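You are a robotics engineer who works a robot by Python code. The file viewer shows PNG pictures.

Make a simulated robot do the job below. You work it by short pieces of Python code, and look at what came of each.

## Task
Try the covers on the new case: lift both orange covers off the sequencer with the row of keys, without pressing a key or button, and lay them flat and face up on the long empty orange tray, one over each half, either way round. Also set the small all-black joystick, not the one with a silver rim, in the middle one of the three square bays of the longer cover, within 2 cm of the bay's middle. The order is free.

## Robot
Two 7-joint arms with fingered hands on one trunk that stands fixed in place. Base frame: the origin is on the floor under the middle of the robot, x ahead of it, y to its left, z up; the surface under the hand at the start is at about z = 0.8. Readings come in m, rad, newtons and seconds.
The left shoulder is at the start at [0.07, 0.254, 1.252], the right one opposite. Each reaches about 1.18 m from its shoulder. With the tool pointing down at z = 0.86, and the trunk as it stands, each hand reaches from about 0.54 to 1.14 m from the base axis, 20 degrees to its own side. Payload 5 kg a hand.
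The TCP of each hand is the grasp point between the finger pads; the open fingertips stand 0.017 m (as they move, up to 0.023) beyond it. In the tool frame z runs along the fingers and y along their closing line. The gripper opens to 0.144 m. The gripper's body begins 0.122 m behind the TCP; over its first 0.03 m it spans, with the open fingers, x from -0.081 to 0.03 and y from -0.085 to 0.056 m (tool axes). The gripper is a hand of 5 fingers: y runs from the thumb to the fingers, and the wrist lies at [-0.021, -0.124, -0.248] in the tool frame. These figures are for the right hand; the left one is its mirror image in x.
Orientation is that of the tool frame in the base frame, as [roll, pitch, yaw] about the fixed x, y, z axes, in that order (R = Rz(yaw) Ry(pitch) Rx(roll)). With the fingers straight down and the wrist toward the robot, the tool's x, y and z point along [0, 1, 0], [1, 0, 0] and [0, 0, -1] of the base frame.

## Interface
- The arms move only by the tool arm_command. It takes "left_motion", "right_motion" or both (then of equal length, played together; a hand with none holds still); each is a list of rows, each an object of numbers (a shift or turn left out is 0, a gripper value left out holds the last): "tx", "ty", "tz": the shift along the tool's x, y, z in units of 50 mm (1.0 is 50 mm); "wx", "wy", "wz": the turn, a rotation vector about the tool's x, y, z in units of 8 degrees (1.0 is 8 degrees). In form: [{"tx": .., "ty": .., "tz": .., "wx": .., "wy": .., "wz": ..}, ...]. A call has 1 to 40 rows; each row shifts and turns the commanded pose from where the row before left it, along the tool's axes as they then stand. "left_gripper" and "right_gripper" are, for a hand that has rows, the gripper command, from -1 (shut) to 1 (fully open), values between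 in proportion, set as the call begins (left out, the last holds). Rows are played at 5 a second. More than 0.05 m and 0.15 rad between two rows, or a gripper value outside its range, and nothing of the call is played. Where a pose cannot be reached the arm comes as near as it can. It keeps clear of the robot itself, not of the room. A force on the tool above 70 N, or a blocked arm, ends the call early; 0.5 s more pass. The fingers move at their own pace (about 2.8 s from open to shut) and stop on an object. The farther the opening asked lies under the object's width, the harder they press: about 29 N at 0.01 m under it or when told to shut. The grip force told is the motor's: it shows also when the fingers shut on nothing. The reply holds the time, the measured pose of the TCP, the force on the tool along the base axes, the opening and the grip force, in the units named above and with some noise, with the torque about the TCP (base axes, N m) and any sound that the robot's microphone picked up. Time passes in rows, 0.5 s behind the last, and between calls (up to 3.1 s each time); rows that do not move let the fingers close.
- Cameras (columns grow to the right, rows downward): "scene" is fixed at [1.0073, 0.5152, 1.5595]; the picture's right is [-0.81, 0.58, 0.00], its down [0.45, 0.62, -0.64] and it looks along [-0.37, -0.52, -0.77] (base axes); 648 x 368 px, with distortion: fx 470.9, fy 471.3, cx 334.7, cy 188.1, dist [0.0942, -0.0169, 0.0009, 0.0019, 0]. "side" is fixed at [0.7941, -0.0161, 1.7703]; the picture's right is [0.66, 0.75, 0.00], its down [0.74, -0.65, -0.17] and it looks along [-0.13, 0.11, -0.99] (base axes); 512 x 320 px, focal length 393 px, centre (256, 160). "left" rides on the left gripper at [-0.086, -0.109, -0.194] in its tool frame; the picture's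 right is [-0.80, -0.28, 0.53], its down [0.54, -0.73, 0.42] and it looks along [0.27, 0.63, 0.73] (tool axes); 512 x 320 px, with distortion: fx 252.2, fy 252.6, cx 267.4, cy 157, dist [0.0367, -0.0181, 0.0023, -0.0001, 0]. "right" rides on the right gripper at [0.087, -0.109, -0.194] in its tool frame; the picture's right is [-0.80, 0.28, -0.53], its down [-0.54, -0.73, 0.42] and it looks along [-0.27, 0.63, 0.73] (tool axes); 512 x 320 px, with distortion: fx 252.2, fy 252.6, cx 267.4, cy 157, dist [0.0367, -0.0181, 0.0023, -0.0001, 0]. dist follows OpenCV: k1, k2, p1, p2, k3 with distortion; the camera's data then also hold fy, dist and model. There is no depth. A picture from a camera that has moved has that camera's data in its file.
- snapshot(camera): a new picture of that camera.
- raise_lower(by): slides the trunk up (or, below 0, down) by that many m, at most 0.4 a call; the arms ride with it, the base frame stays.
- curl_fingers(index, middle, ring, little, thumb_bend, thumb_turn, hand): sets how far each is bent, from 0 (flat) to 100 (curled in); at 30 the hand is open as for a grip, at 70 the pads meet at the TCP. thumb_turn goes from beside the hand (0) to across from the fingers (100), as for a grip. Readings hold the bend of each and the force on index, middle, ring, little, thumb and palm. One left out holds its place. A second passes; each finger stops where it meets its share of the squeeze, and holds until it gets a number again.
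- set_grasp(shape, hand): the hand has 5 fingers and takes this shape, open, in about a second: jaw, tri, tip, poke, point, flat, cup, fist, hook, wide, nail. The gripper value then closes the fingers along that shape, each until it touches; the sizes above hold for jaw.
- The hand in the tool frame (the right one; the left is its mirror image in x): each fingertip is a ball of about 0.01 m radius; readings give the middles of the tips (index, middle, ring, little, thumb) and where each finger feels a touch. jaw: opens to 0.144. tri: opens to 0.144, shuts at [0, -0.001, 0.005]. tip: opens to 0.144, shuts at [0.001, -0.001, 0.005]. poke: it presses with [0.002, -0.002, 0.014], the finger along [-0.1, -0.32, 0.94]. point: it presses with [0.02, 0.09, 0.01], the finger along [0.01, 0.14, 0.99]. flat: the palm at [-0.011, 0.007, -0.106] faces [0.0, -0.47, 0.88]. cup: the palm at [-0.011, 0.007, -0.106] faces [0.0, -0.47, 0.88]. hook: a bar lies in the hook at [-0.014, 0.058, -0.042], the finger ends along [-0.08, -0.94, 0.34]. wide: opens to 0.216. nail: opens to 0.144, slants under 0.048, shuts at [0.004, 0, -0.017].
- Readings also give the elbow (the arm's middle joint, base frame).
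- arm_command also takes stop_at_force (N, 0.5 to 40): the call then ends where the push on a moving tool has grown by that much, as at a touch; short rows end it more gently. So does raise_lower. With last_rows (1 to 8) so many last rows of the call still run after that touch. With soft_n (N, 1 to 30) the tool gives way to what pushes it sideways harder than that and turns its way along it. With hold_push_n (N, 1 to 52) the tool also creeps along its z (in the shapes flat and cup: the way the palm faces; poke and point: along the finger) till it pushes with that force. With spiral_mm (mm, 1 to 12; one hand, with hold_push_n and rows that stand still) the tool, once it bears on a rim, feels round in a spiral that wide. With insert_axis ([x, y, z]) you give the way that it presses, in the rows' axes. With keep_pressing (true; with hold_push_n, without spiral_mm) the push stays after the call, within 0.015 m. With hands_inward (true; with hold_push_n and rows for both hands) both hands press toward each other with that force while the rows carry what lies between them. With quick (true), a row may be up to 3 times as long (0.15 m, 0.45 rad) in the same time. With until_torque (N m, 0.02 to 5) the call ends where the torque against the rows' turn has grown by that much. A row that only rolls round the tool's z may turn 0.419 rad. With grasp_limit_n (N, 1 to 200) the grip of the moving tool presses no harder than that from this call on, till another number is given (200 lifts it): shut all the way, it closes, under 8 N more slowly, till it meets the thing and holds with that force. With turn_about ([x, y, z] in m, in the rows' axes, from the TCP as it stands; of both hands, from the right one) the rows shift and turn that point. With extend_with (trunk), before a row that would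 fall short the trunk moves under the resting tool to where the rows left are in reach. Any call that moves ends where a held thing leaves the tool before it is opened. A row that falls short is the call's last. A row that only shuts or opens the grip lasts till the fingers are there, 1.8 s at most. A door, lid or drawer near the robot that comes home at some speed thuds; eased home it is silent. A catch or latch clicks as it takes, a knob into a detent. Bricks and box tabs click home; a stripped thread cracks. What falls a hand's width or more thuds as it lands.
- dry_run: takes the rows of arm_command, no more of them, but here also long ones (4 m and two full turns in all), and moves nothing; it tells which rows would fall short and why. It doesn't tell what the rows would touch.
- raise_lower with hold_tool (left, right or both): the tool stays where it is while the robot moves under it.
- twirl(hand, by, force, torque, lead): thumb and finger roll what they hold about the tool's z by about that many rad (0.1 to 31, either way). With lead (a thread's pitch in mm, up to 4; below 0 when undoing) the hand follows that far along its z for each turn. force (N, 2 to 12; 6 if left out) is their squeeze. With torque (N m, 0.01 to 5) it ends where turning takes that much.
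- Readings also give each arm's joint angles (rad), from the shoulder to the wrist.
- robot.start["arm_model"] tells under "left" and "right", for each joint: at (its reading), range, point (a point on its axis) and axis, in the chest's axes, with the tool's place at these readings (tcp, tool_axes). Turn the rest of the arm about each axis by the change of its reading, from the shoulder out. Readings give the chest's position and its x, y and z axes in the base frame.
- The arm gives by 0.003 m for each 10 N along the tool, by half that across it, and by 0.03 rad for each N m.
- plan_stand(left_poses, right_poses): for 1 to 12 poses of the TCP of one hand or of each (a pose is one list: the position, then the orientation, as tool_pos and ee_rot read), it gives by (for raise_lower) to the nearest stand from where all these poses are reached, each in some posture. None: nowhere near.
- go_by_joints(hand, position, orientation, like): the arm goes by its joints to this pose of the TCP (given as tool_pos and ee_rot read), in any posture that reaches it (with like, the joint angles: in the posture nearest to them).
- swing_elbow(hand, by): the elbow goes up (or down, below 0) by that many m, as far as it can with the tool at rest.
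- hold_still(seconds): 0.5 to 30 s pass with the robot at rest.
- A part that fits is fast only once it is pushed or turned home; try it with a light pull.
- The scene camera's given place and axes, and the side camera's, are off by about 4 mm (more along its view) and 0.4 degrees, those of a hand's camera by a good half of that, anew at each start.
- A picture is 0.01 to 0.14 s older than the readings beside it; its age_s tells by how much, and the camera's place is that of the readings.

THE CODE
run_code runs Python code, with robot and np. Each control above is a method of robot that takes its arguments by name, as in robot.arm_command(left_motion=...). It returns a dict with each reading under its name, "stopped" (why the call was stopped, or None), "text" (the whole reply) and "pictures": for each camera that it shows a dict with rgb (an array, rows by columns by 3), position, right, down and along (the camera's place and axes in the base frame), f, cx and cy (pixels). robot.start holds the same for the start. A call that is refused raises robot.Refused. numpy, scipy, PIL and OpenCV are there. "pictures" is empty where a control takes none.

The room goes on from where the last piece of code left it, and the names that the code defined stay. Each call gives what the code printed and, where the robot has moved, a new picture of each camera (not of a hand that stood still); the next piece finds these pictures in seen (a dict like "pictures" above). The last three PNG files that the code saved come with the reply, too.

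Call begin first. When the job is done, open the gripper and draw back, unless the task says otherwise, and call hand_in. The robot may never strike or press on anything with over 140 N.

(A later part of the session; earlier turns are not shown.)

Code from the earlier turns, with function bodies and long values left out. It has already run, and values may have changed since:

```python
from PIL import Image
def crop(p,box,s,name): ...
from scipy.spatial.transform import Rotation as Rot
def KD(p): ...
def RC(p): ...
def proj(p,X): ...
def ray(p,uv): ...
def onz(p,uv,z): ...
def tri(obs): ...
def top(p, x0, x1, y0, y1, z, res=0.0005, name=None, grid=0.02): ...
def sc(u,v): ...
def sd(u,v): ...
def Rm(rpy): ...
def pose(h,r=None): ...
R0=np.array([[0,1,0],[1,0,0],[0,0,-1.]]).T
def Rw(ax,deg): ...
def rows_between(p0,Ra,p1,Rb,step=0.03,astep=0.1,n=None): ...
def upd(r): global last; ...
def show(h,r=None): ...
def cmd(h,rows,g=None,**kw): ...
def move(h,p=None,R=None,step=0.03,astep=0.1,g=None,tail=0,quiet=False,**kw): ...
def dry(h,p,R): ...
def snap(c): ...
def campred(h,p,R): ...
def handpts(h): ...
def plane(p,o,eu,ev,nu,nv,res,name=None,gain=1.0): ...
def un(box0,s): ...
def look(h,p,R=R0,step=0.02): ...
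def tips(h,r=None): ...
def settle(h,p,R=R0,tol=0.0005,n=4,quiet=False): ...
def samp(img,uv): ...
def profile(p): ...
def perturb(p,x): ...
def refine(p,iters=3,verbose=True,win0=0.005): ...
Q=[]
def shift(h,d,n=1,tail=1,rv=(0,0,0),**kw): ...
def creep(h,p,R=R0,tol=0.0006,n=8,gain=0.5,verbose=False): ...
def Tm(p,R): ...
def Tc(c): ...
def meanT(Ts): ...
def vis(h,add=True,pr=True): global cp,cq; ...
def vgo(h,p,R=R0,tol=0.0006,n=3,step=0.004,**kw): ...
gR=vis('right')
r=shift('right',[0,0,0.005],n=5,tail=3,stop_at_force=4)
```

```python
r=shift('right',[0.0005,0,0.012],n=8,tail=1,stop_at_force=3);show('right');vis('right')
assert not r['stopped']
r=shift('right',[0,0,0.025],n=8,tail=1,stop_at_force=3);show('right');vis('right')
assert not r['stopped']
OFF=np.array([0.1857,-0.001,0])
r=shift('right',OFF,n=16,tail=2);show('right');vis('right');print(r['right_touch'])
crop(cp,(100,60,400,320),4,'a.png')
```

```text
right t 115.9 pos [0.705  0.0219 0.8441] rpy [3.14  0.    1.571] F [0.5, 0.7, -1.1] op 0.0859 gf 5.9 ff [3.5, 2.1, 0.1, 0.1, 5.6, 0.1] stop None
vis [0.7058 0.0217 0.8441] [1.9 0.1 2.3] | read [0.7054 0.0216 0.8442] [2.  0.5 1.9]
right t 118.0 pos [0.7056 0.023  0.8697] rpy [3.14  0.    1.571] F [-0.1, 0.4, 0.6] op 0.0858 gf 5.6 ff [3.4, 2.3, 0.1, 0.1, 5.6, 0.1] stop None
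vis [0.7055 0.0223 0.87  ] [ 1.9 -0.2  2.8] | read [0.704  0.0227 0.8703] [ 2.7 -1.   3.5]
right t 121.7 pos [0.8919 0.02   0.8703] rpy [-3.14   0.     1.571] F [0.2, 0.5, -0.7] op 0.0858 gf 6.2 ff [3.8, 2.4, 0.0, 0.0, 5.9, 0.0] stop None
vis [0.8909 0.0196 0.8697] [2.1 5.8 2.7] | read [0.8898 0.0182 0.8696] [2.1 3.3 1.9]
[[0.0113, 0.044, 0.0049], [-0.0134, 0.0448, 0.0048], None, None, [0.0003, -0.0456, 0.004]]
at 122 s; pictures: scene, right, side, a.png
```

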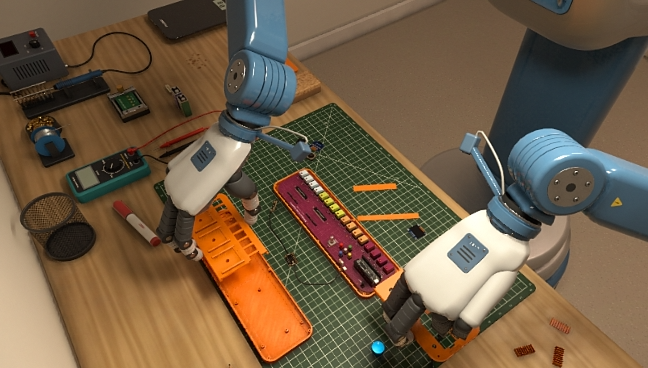

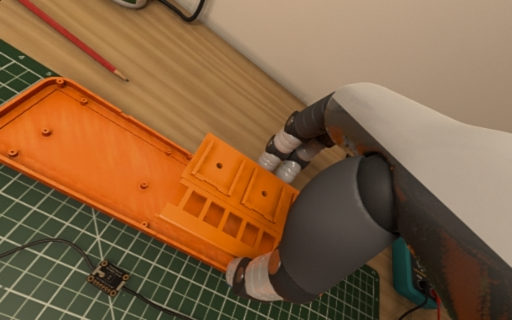

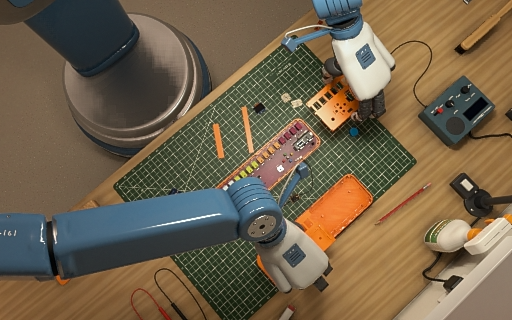

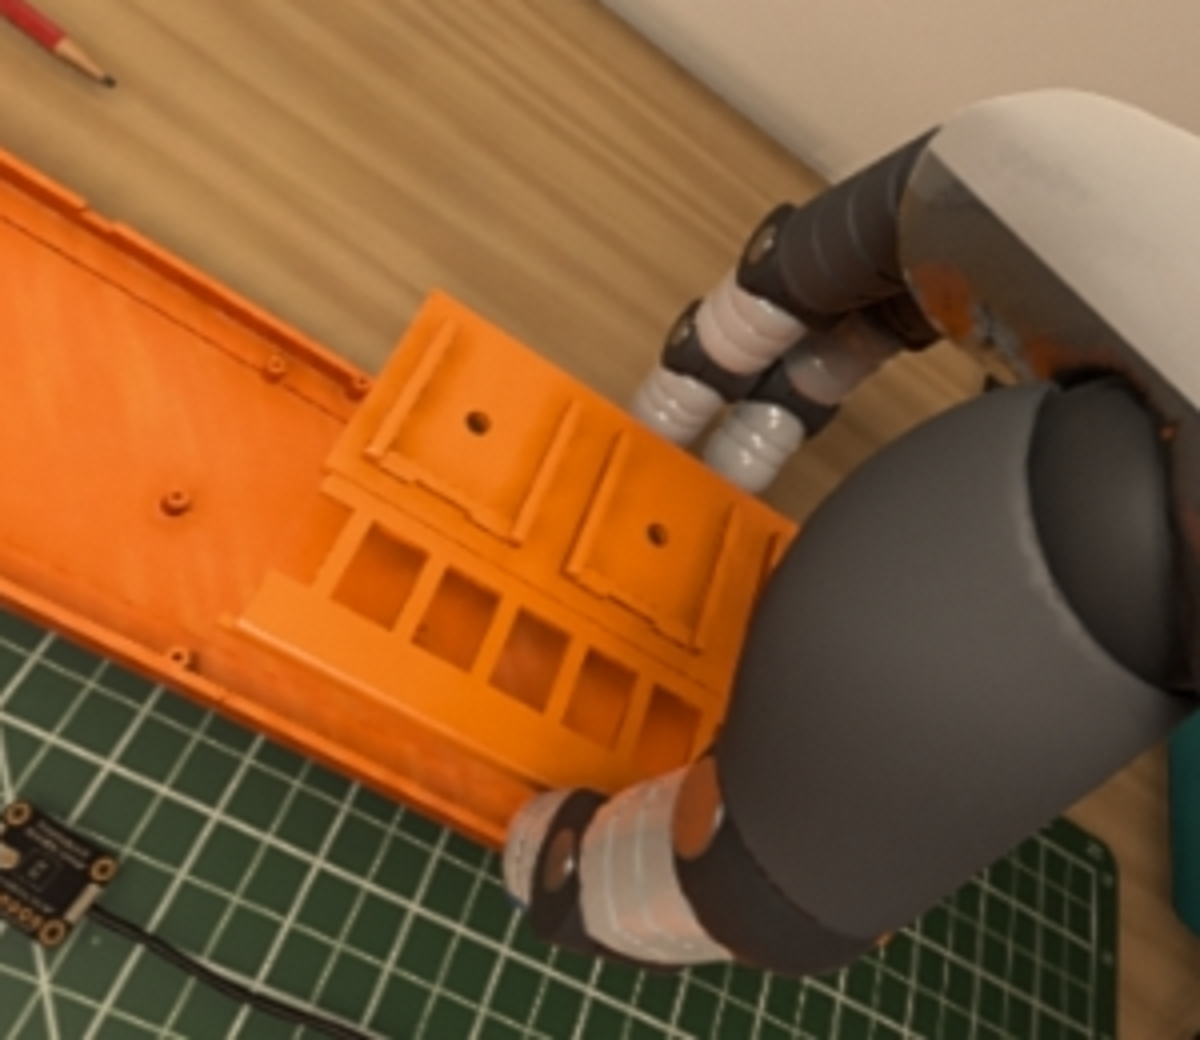

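```python
tR=gR[0]+OFF+[0,-0.0002,0];print(tR)
vgo('right',tR+[0,0,0.015],gR[1],n=1,stop_at_force=3)
vgo('right',tR+[0,0,0.005],gR[1],n=3,tol=0.0004,step=0.002,stop_at_force=3);show('right')
crop(cp,(100,60,400,320),4,'a.png')
crop(snap('scene'),(160,170,340,330),6,'b.png')
```

```text
[0.89027156 0.02032116 0.82739674]
vis [0.8908 0.0195 0.8697] [2.1 5.7 2.6] | read [0.8898 0.0182 0.8696] [2.1 3.3 1.9]
vis [0.8899 0.0203 0.8434] [1.6 0.7 2.3] | read [0.8902 0.0196 0.8433] [ 1.4 -1.   1.8]
vis [0.8899 0.0203 0.8433] [1.7 0.7 2.3] | read [0.8902 0.0196 0.8433] [ 1.4 -1.   1.8]
vis [0.8899 0.0209 0.831 ] [1.8 1.8 2.5] | read [0.891  0.0199 0.8316] [1.1 1.3 0.6]
vis [0.8909 0.0192 0.8332] [-4.4 -5.5 -6.6] | read [0.8902 0.0185 0.8335] [-5.  -4.7 -6.8]
vis [0.8898 0.0209 0.8324] [ 7.  -1.5  2.4] | read [0.8895 0.0214 0.8323] [ 7.8 -2.5  1.6]
right t 127.1 pos [0.8892 0.0202 0.8321] rpy [ 3.138 -0.005  1.572] F [-0.9, -0.5, 0.0] op 0.0858 gf 6.2 ff [3.7, 2.2, 0.1, 0.1, 6.1, 0.0] stop None
at 127 s; pictures: scene, right, side, a.png, b.png
```

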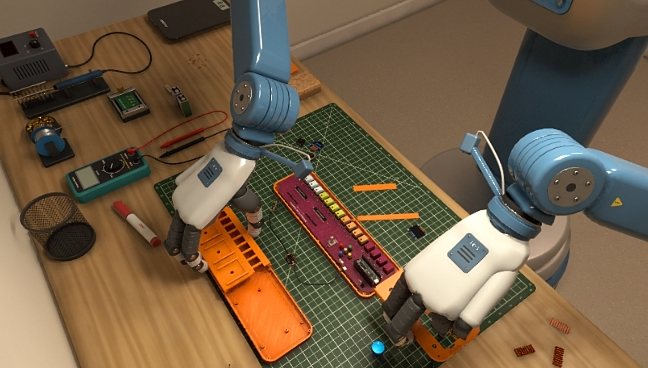

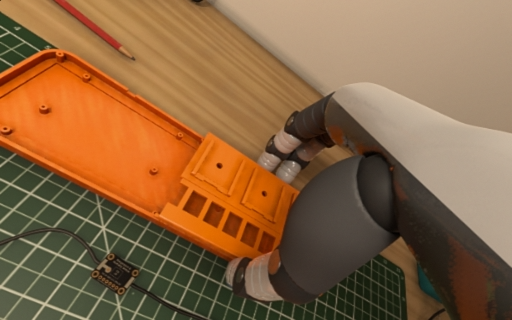

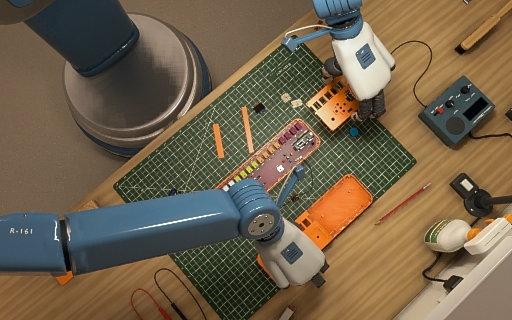

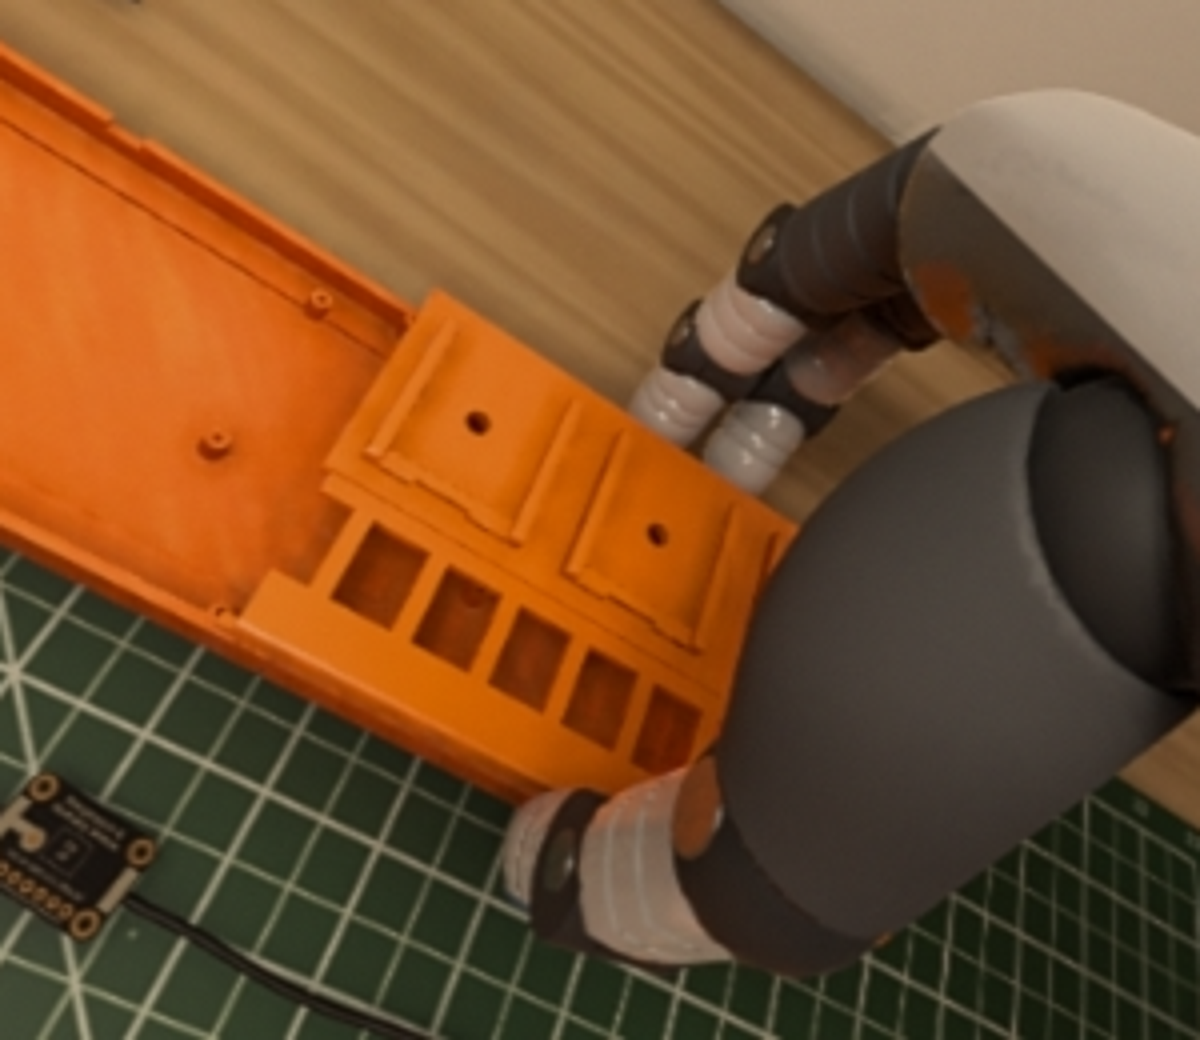

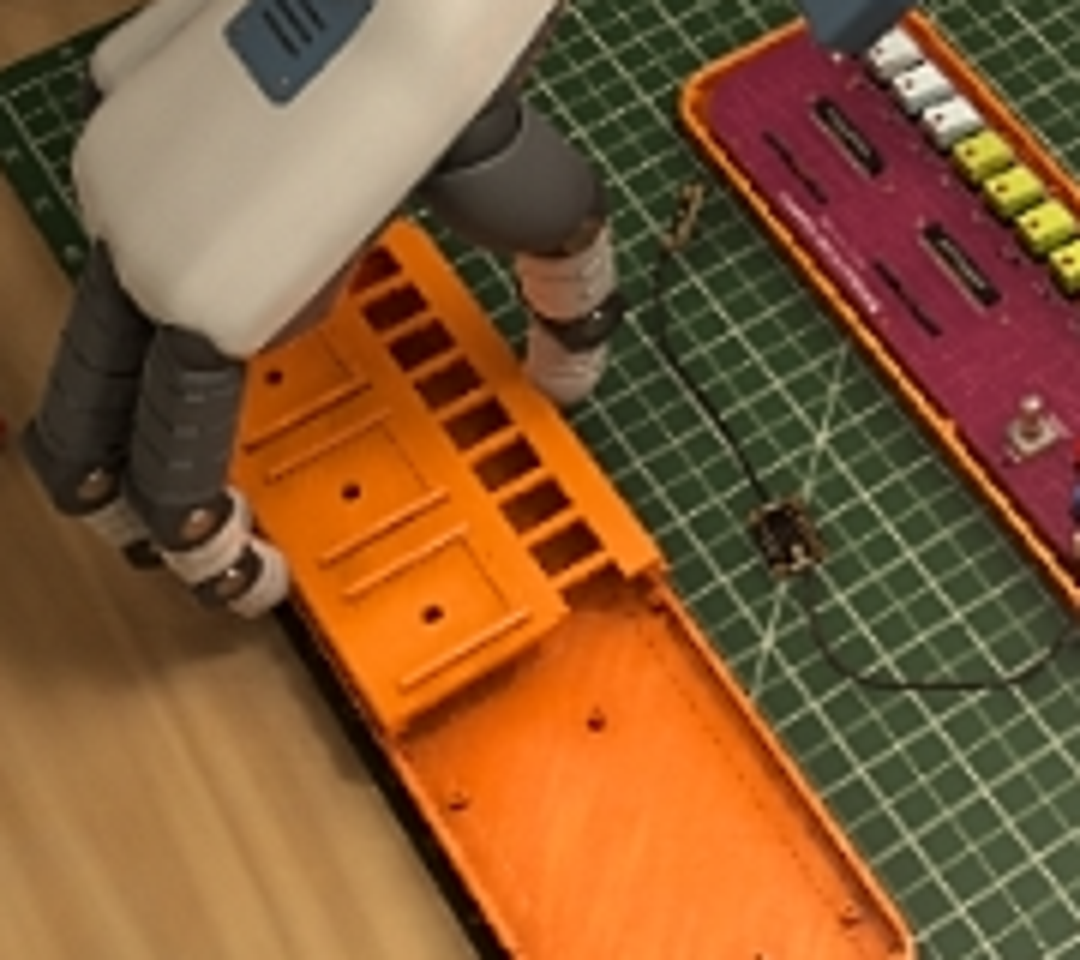

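```python
def vstep(h,p,R,dz,gain=0.6,n=3,rg=0.3,**kw):
    p0,Ra=vis(h,pr=False); e=(np.array(p)-p0)*gain; e[2]=dz; rv=Rot.from_matrix(R@Ra.T).as_rotvec()*rg
    r=shift(h,e,rv=rv,n=n,tail=3,**kw); p1,R1=vis(h,pr=False)
    print('err mm',((p1-p)*1000).round(1),'mrad',(Rot.from_matrix(R1@R.T).as_rotvec()*1000).round(1),'F',r[h+'_force'],r[h+'_finger forces'],r['stopped'])
    return r
vstep('right',tR,gR[1],-0.002,stop_at_force=2.5)
vstep('right',tR,gR[1],-0.0015,stop_at_force=2.5)
crop(cp,(100,60,400,320),4,'a.png')
```

```text
err mm [ 0.2 -0.5  2.5] mrad [ 4.9 -2.5  0. ] F [-0.4, 0.4, -0.4] [3.7, 2.3, 0.0, 0.1, 6.0, 0.0] None
err mm [-0.1 -0.7  0.7] mrad [ 5.1 -2.6  0.2] F [0.3, -0.1, -1.8] [3.6, 2.3, 0.0, 0.0, 6.0, 0.0] None
at 130 s; pictures: scene, right, side, a.png
```

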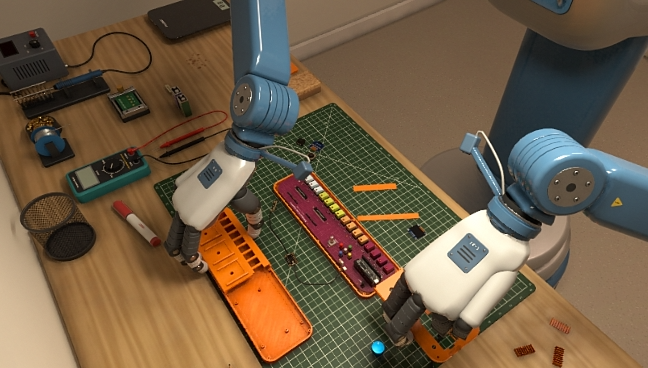

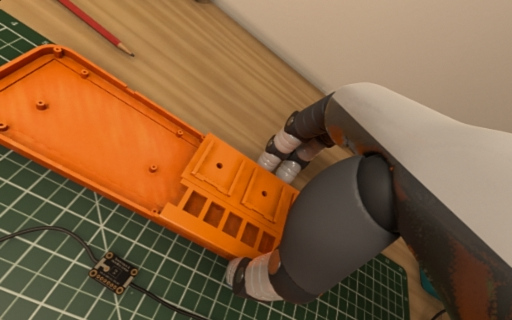

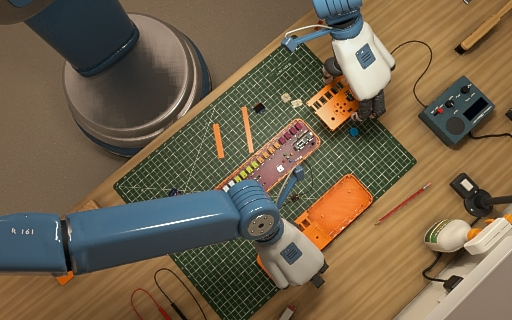

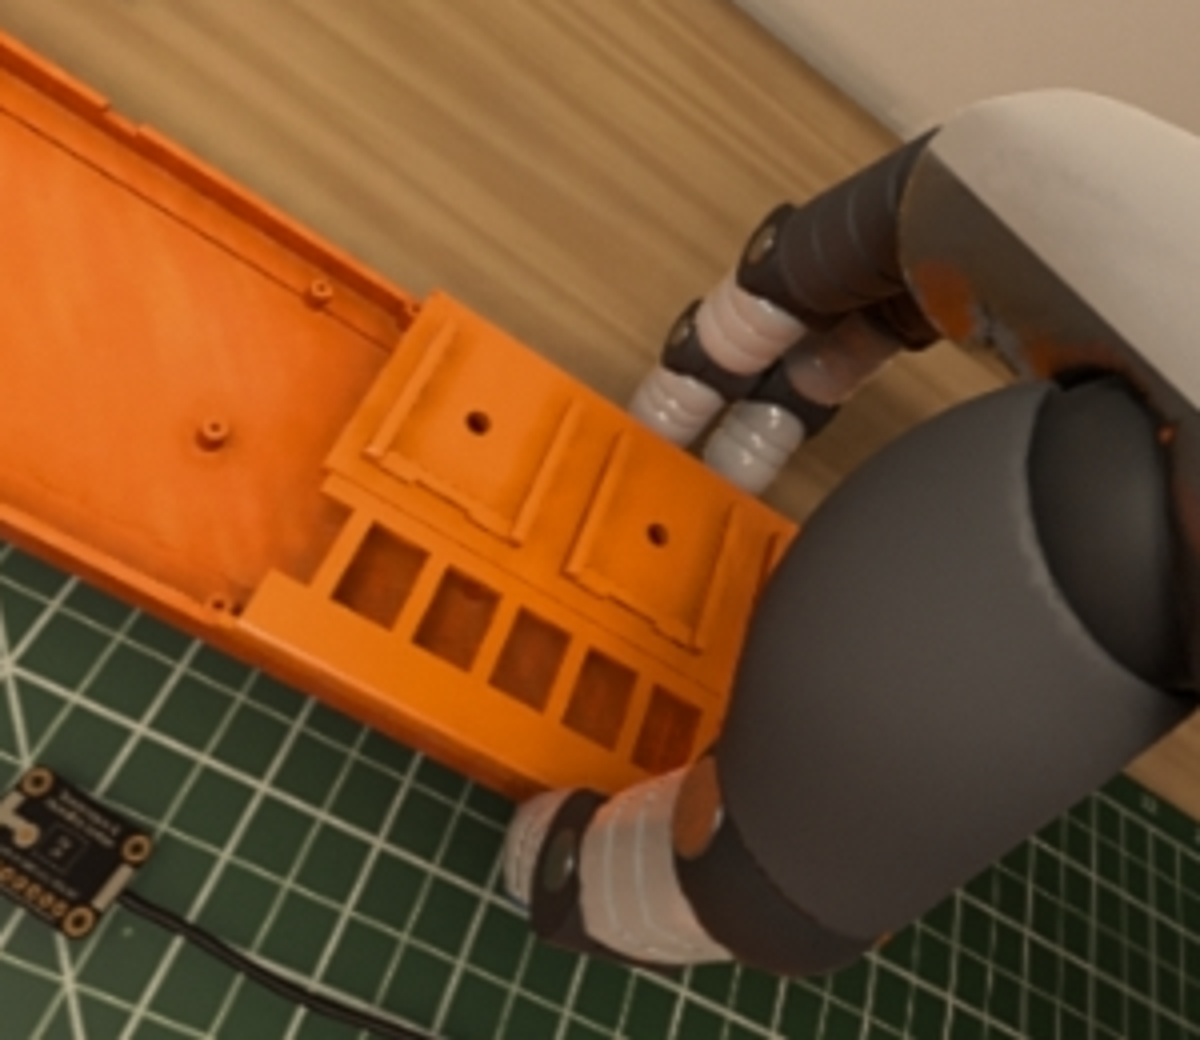

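```python
r=vstep('right',tR,gR[1],-0.001,gain=0.5,rg=0,stop_at_force=2.5)
r=upd(robot.hold_still(seconds=1));show('right');print(r['right_ft_torque'])
if r['right_force'][2]<0.7:
    r=vstep('right',tR,gR[1],-0.0008,gain=0,rg=0,stop_at_force=2.5)
    r=upd(robot.hold_still(seconds=1));show('right');print(r['right_ft_torque'])
crop(cp,(100,60,400,320),4,'a.png')
```

```text
err mm [0.4 0.1 0.4] mrad [ 5.  -2.1  0.3] F [0.6, 0.3, -1.8] [3.7, 2.3, 0.0, 0.0, 6.0, 0.1] None
right t 132.3 pos [0.8905 0.0208 0.8282] rpy [ 3.138 -0.005  1.572] F [-0.7, 0.4, -0.4] op 0.0858 gf 5.4 ff [3.8, 2.3, 0.0, 0.1, 6.1, 0.0] stop None
[-0.04, 0.06, 0.0]
err mm [-0.4 -0.  -0.1] mrad [ 5.  -2.4  0.1] F [0.6, 0.4, 0.4] [3.7, 2.2, 0.0, 0.0, 6.0, 0.1] None
right t 134.7 pos [0.8895 0.0212 0.8281] rpy [ 3.138 -0.005  1.572] F [-0.1, 0.6, -1.0] op 0.0858 gf 6.3 ff [3.7, 2.3, 0.0, 0.0, 6.0, 0.1] stop None
[-0.01, -0.01, -0.03]
at 135 s; pictures: scene, side, a.png
```

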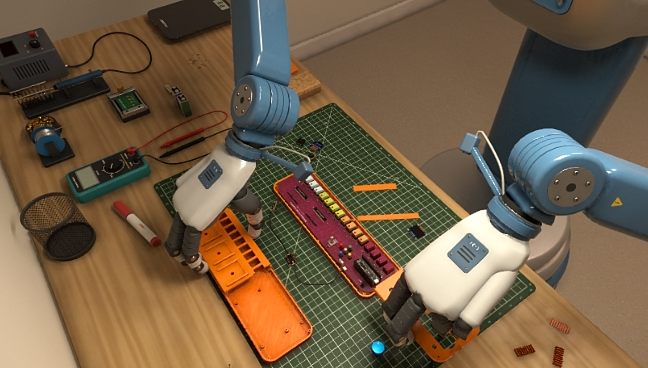

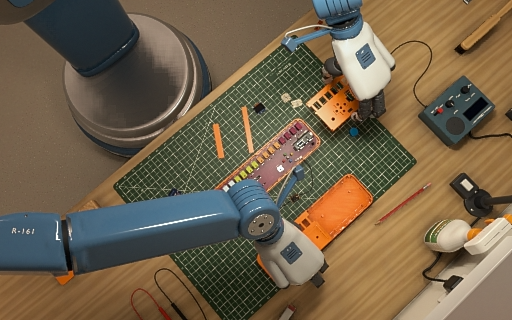

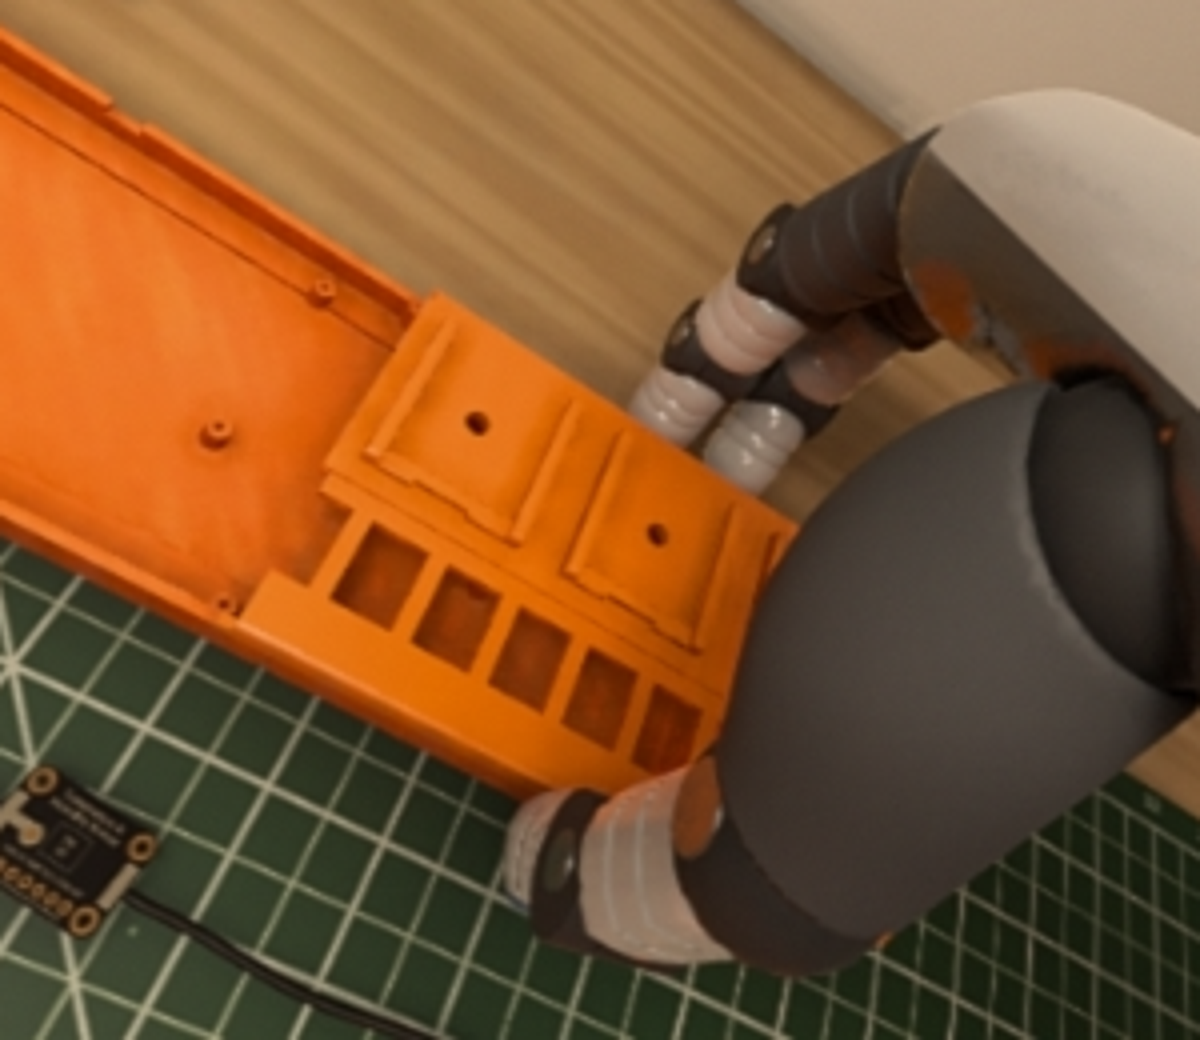

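```python
r=vstep('right',tR,gR[1],-0.0012,gain=0.4,rg=0,stop_at_force=2.5)
r=upd(robot.hold_still(seconds=1.5));show('right');print(r['right_ft_torque'],r['right_touch'])
crop(cp,(100,60,400,320),4,'a.png')
```

```text
err mm [ 0.2  0.3 -1.4] mrad [ 4.9 -2.   0.3] F [0.0, -0.3, 0.1] [3.6, 2.4, 0.0, 0.0, 5.9, 0.0] None
right t 137.6 pos [0.891  0.0207 0.826 ] rpy [ 3.14  -0.005  1.572] F [0.1, 0.1, 1.2] op 0.0858 gf 6.2 ff [3.8, 2.3, 0.0, 0.0, 5.9, 0.0] stop None
[-0.01, 0.03, -0.01] [[0.0119, 0.0438, 0.006], [-0.0135, 0.0449, 0.0049], None, None, [-0.0006, -0.0454, 0.0042]]
at 138 s; pictures: scene, side, a.png
```

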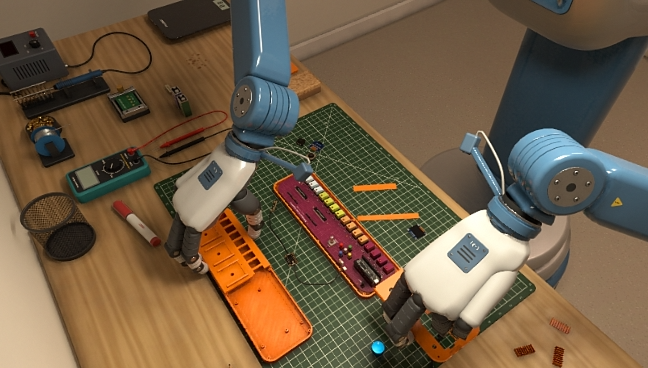

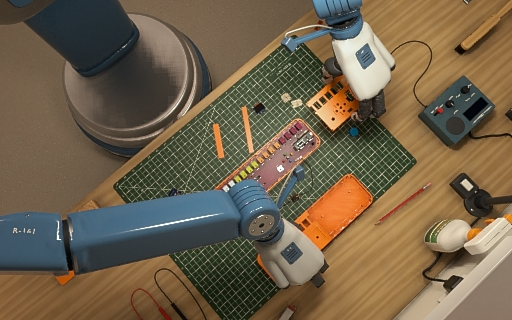

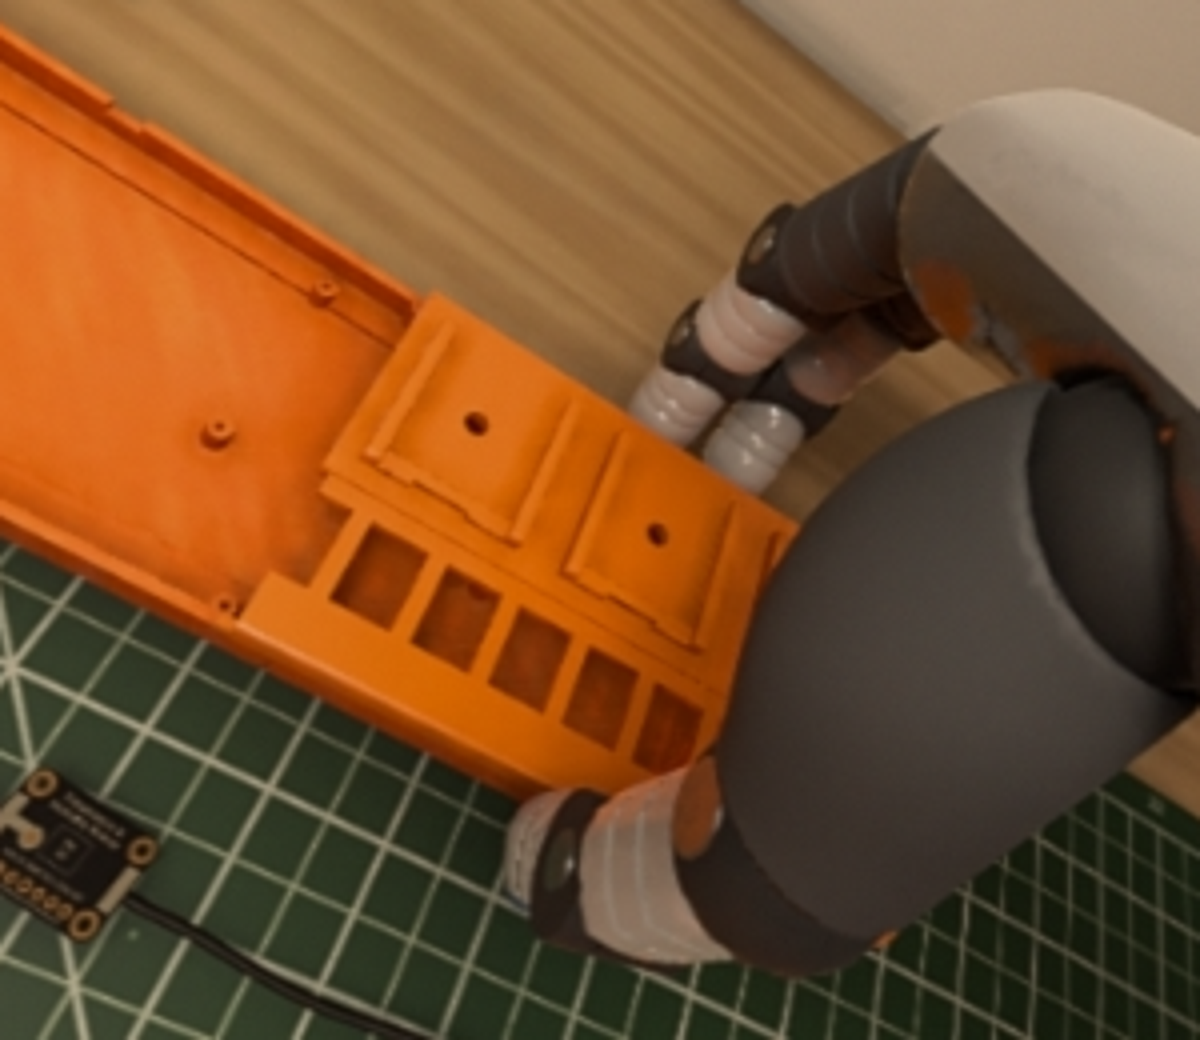

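```python
r=vstep('right',tR,gR[1],-0.0007,gain=0,rg=0,stop_at_force=2.5)
r=upd(robot.hold_still(seconds=1.5));show('right');print(r['right_ft_torque'],r['right_touch'])
crop(cp,(100,60,400,320),4,'a.png')
r=cmd('right',[dict(tx=0)]*6,g=0.5);show('right')
vis('right');crop(cp,(100,60,400,320),4,'b.png')
```

```text
err mm [ 0.2 -0.1 -1.9] mrad [ 5.4 -2.7  0.5] F [-0.2, 1.0, 2.6] [3.7, 2.4, 0.1, 0.0, 6.0, 0.0] None
right t 140.5 pos [0.891  0.0202 0.8256] rpy [ 3.138 -0.005  1.572] F [0.4, 1.1, 2.0] op 0.0858 gf 5.5 ff [3.6, 2.4, 0.0, 0.1, 6.0, 0.1] stop None
[0.0, 0.03, -0.02] [[0.0118, 0.0441, 0.0043], [-0.0129, 0.0441, 0.0045], None, None, [0.0002, -0.0458, 0.0046]]
right t 142.9 pos [0.8894 0.0222 0.8256] rpy [ 3.138 -0.005  1.572] F [0.2, -0.4, 0.0] op 0.1073 gf 0.1 ff [0.1, 0.0, 0.0, 0.0, 0.0, 0.0] stop None
vis [0.8904 0.0206 0.8249] [ 6.9 -1.4  2.4] | read [0.8895 0.0204 0.8242] [ 7.3 -1.   2.1]
at 143 s; pictures: scene, right, side, a.png, b.png
```

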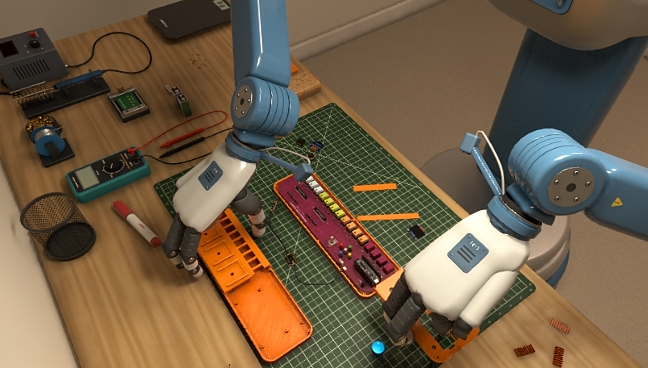

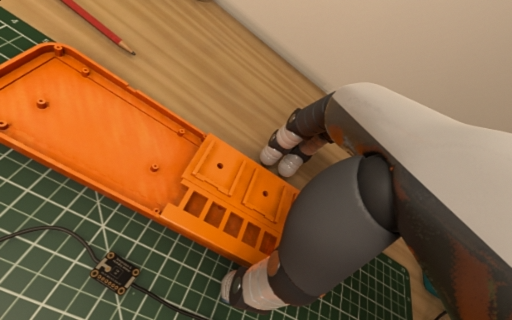

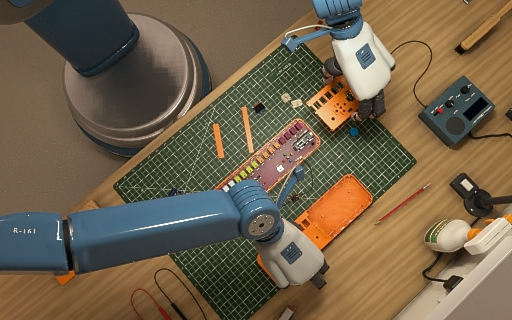

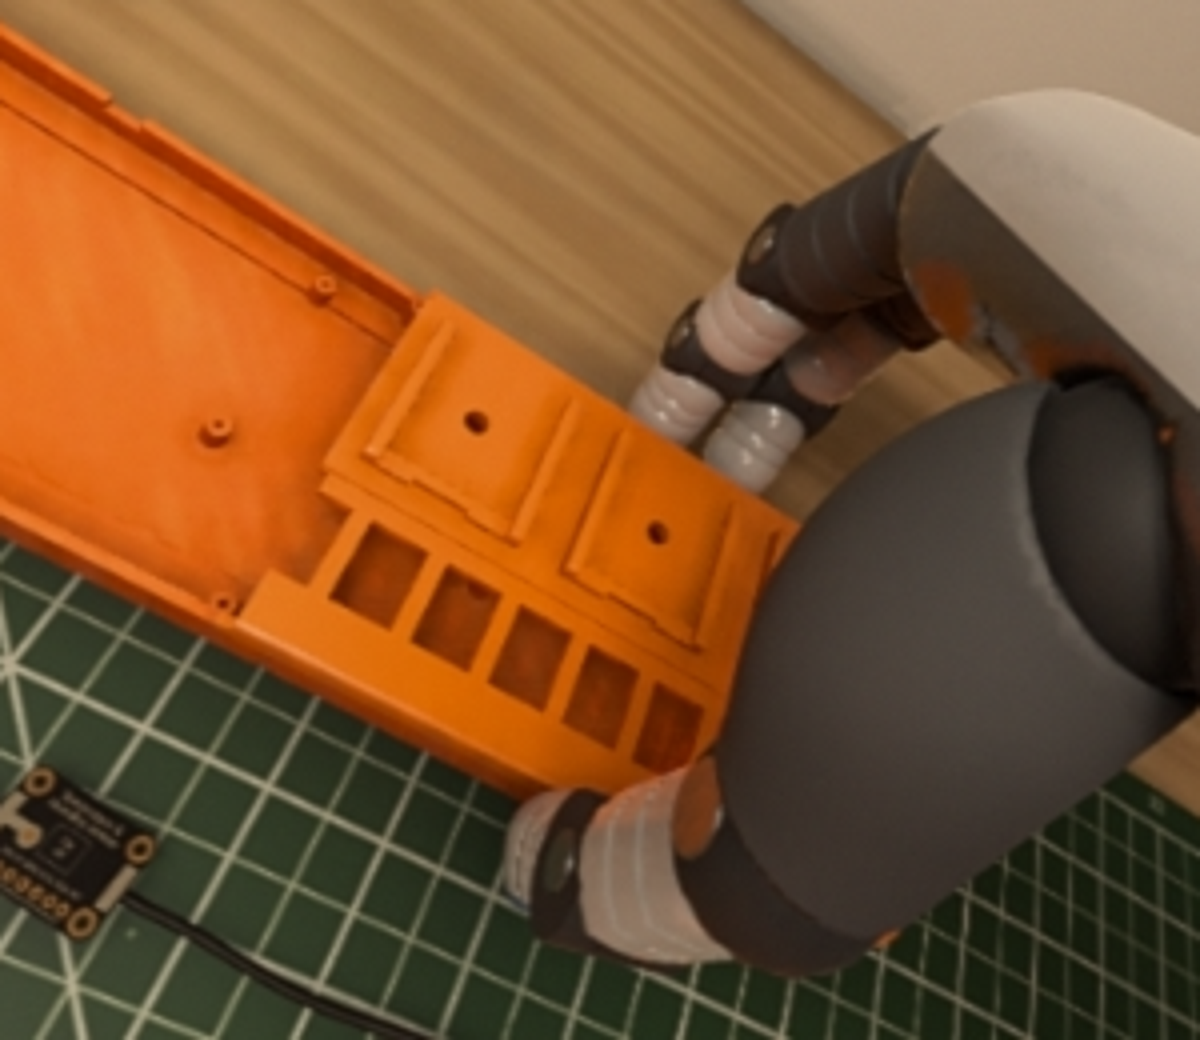

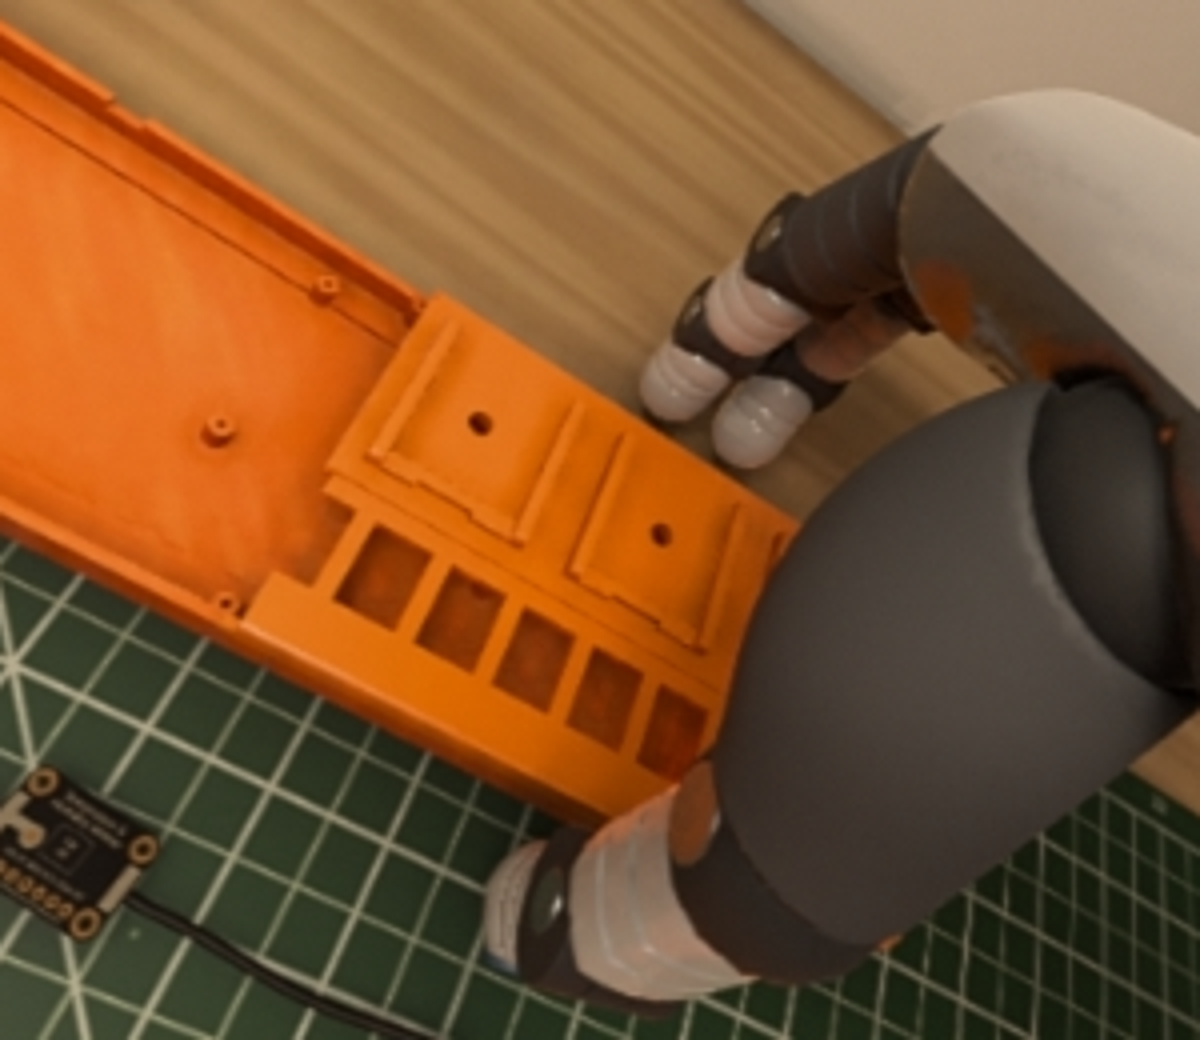

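```python
shift('right',[0,0,0.055],n=8,tail=2);vis('right');W1=cq
shift('right',[0,-0.11,0],n=8,tail=2);vis('right');W2=cq
def dark(c,X,rad=4):
    uv=proj(c,X)[0];g=c['rgb'][...,0].astype(float)
    for it in range(3):
        u0,v0=int(round(uv[0])),int(round(uv[1]))
        w=g[v0-rad:v0+rad+1,u0-rad:u0+rad+1]; m=np.median(w); k=np.clip(m-w-0.4*(m-w.min()),0,None)
        yy,xx=np.mgrid[-rad:rad+1,-rad:rad+1]; uv=np.array([u0+(k*xx).sum()/k.sum(),v0+(k*yy).sum()/k.sum()])
    return uv
H={'bay3':[0.7232,0.0773,0.825],'bay2':[0.7232,0.0262,0.825],'bay1':[0.7232,-0.0253,0.825]}
for n,X in H.items():
    X=np.array(X)
    a=tri([(c,dark(c,X)) for c in (Q[0],Q[2],Q[12])]);print(n,'orig',a[0].round(4),a[1])
    if n!='bay1':
        b=tri([(c,dark(c,X+OFF)) for c in (W1,W2)]);print(n,'now',b[0].round(4),b[1],((b[0]-a[0]-OFF)*1000).round(1))
ims=[top(c,0.838,0.943,-0.08,0.26,0.825,res=0.00025,grid=0.01) for c in (W1,W2)]
Image.fromarray(np.vstack(ims)).save('a.png')
crop(W2,(0,60,300,320),4,'b.png')
```

```text
vis [0.8908 0.0199 0.8787] [1.9 0.  6.1] | read [0.8918 0.0207 0.8788] [ 3.1 -0.1  7.7]
vis [ 0.892  -0.0893  0.8804] [ 1.5 -0.1  6.5] | read [ 0.8918 -0.0894  0.8796] [ 2.4 -1.3  7.1]
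bay3 orig [0.7223 0.0772 0.8265] [array([-0. ,  0.1]), array([-0.1, -0. ]), array([-0.1, -0.1])]
bay3 now [0.9081 0.0764 0.8238] [array([-0.,  0.]), array([ 0., -0.])] [ 0.1  0.2 -2.7]
bay2 orig [0.7237 0.0264 0.8237] [array([-0.1,  0.1]), array([ 0., -0.]), array([-0. , -0.1])]
bay2 now [0.9082 0.0252 0.8246] [array([-0. ,  0.1]), array([ 0.1, -0.1])] [-1.2 -0.2  0.9]
bay1 orig [ 0.7229 -0.0252  0.8254] [array([-0., -0.]), array([0. , 0.1]), array([-0.1, -0.1])]
at 147 s; pictures: scene, right, side, a.png, b.png
```

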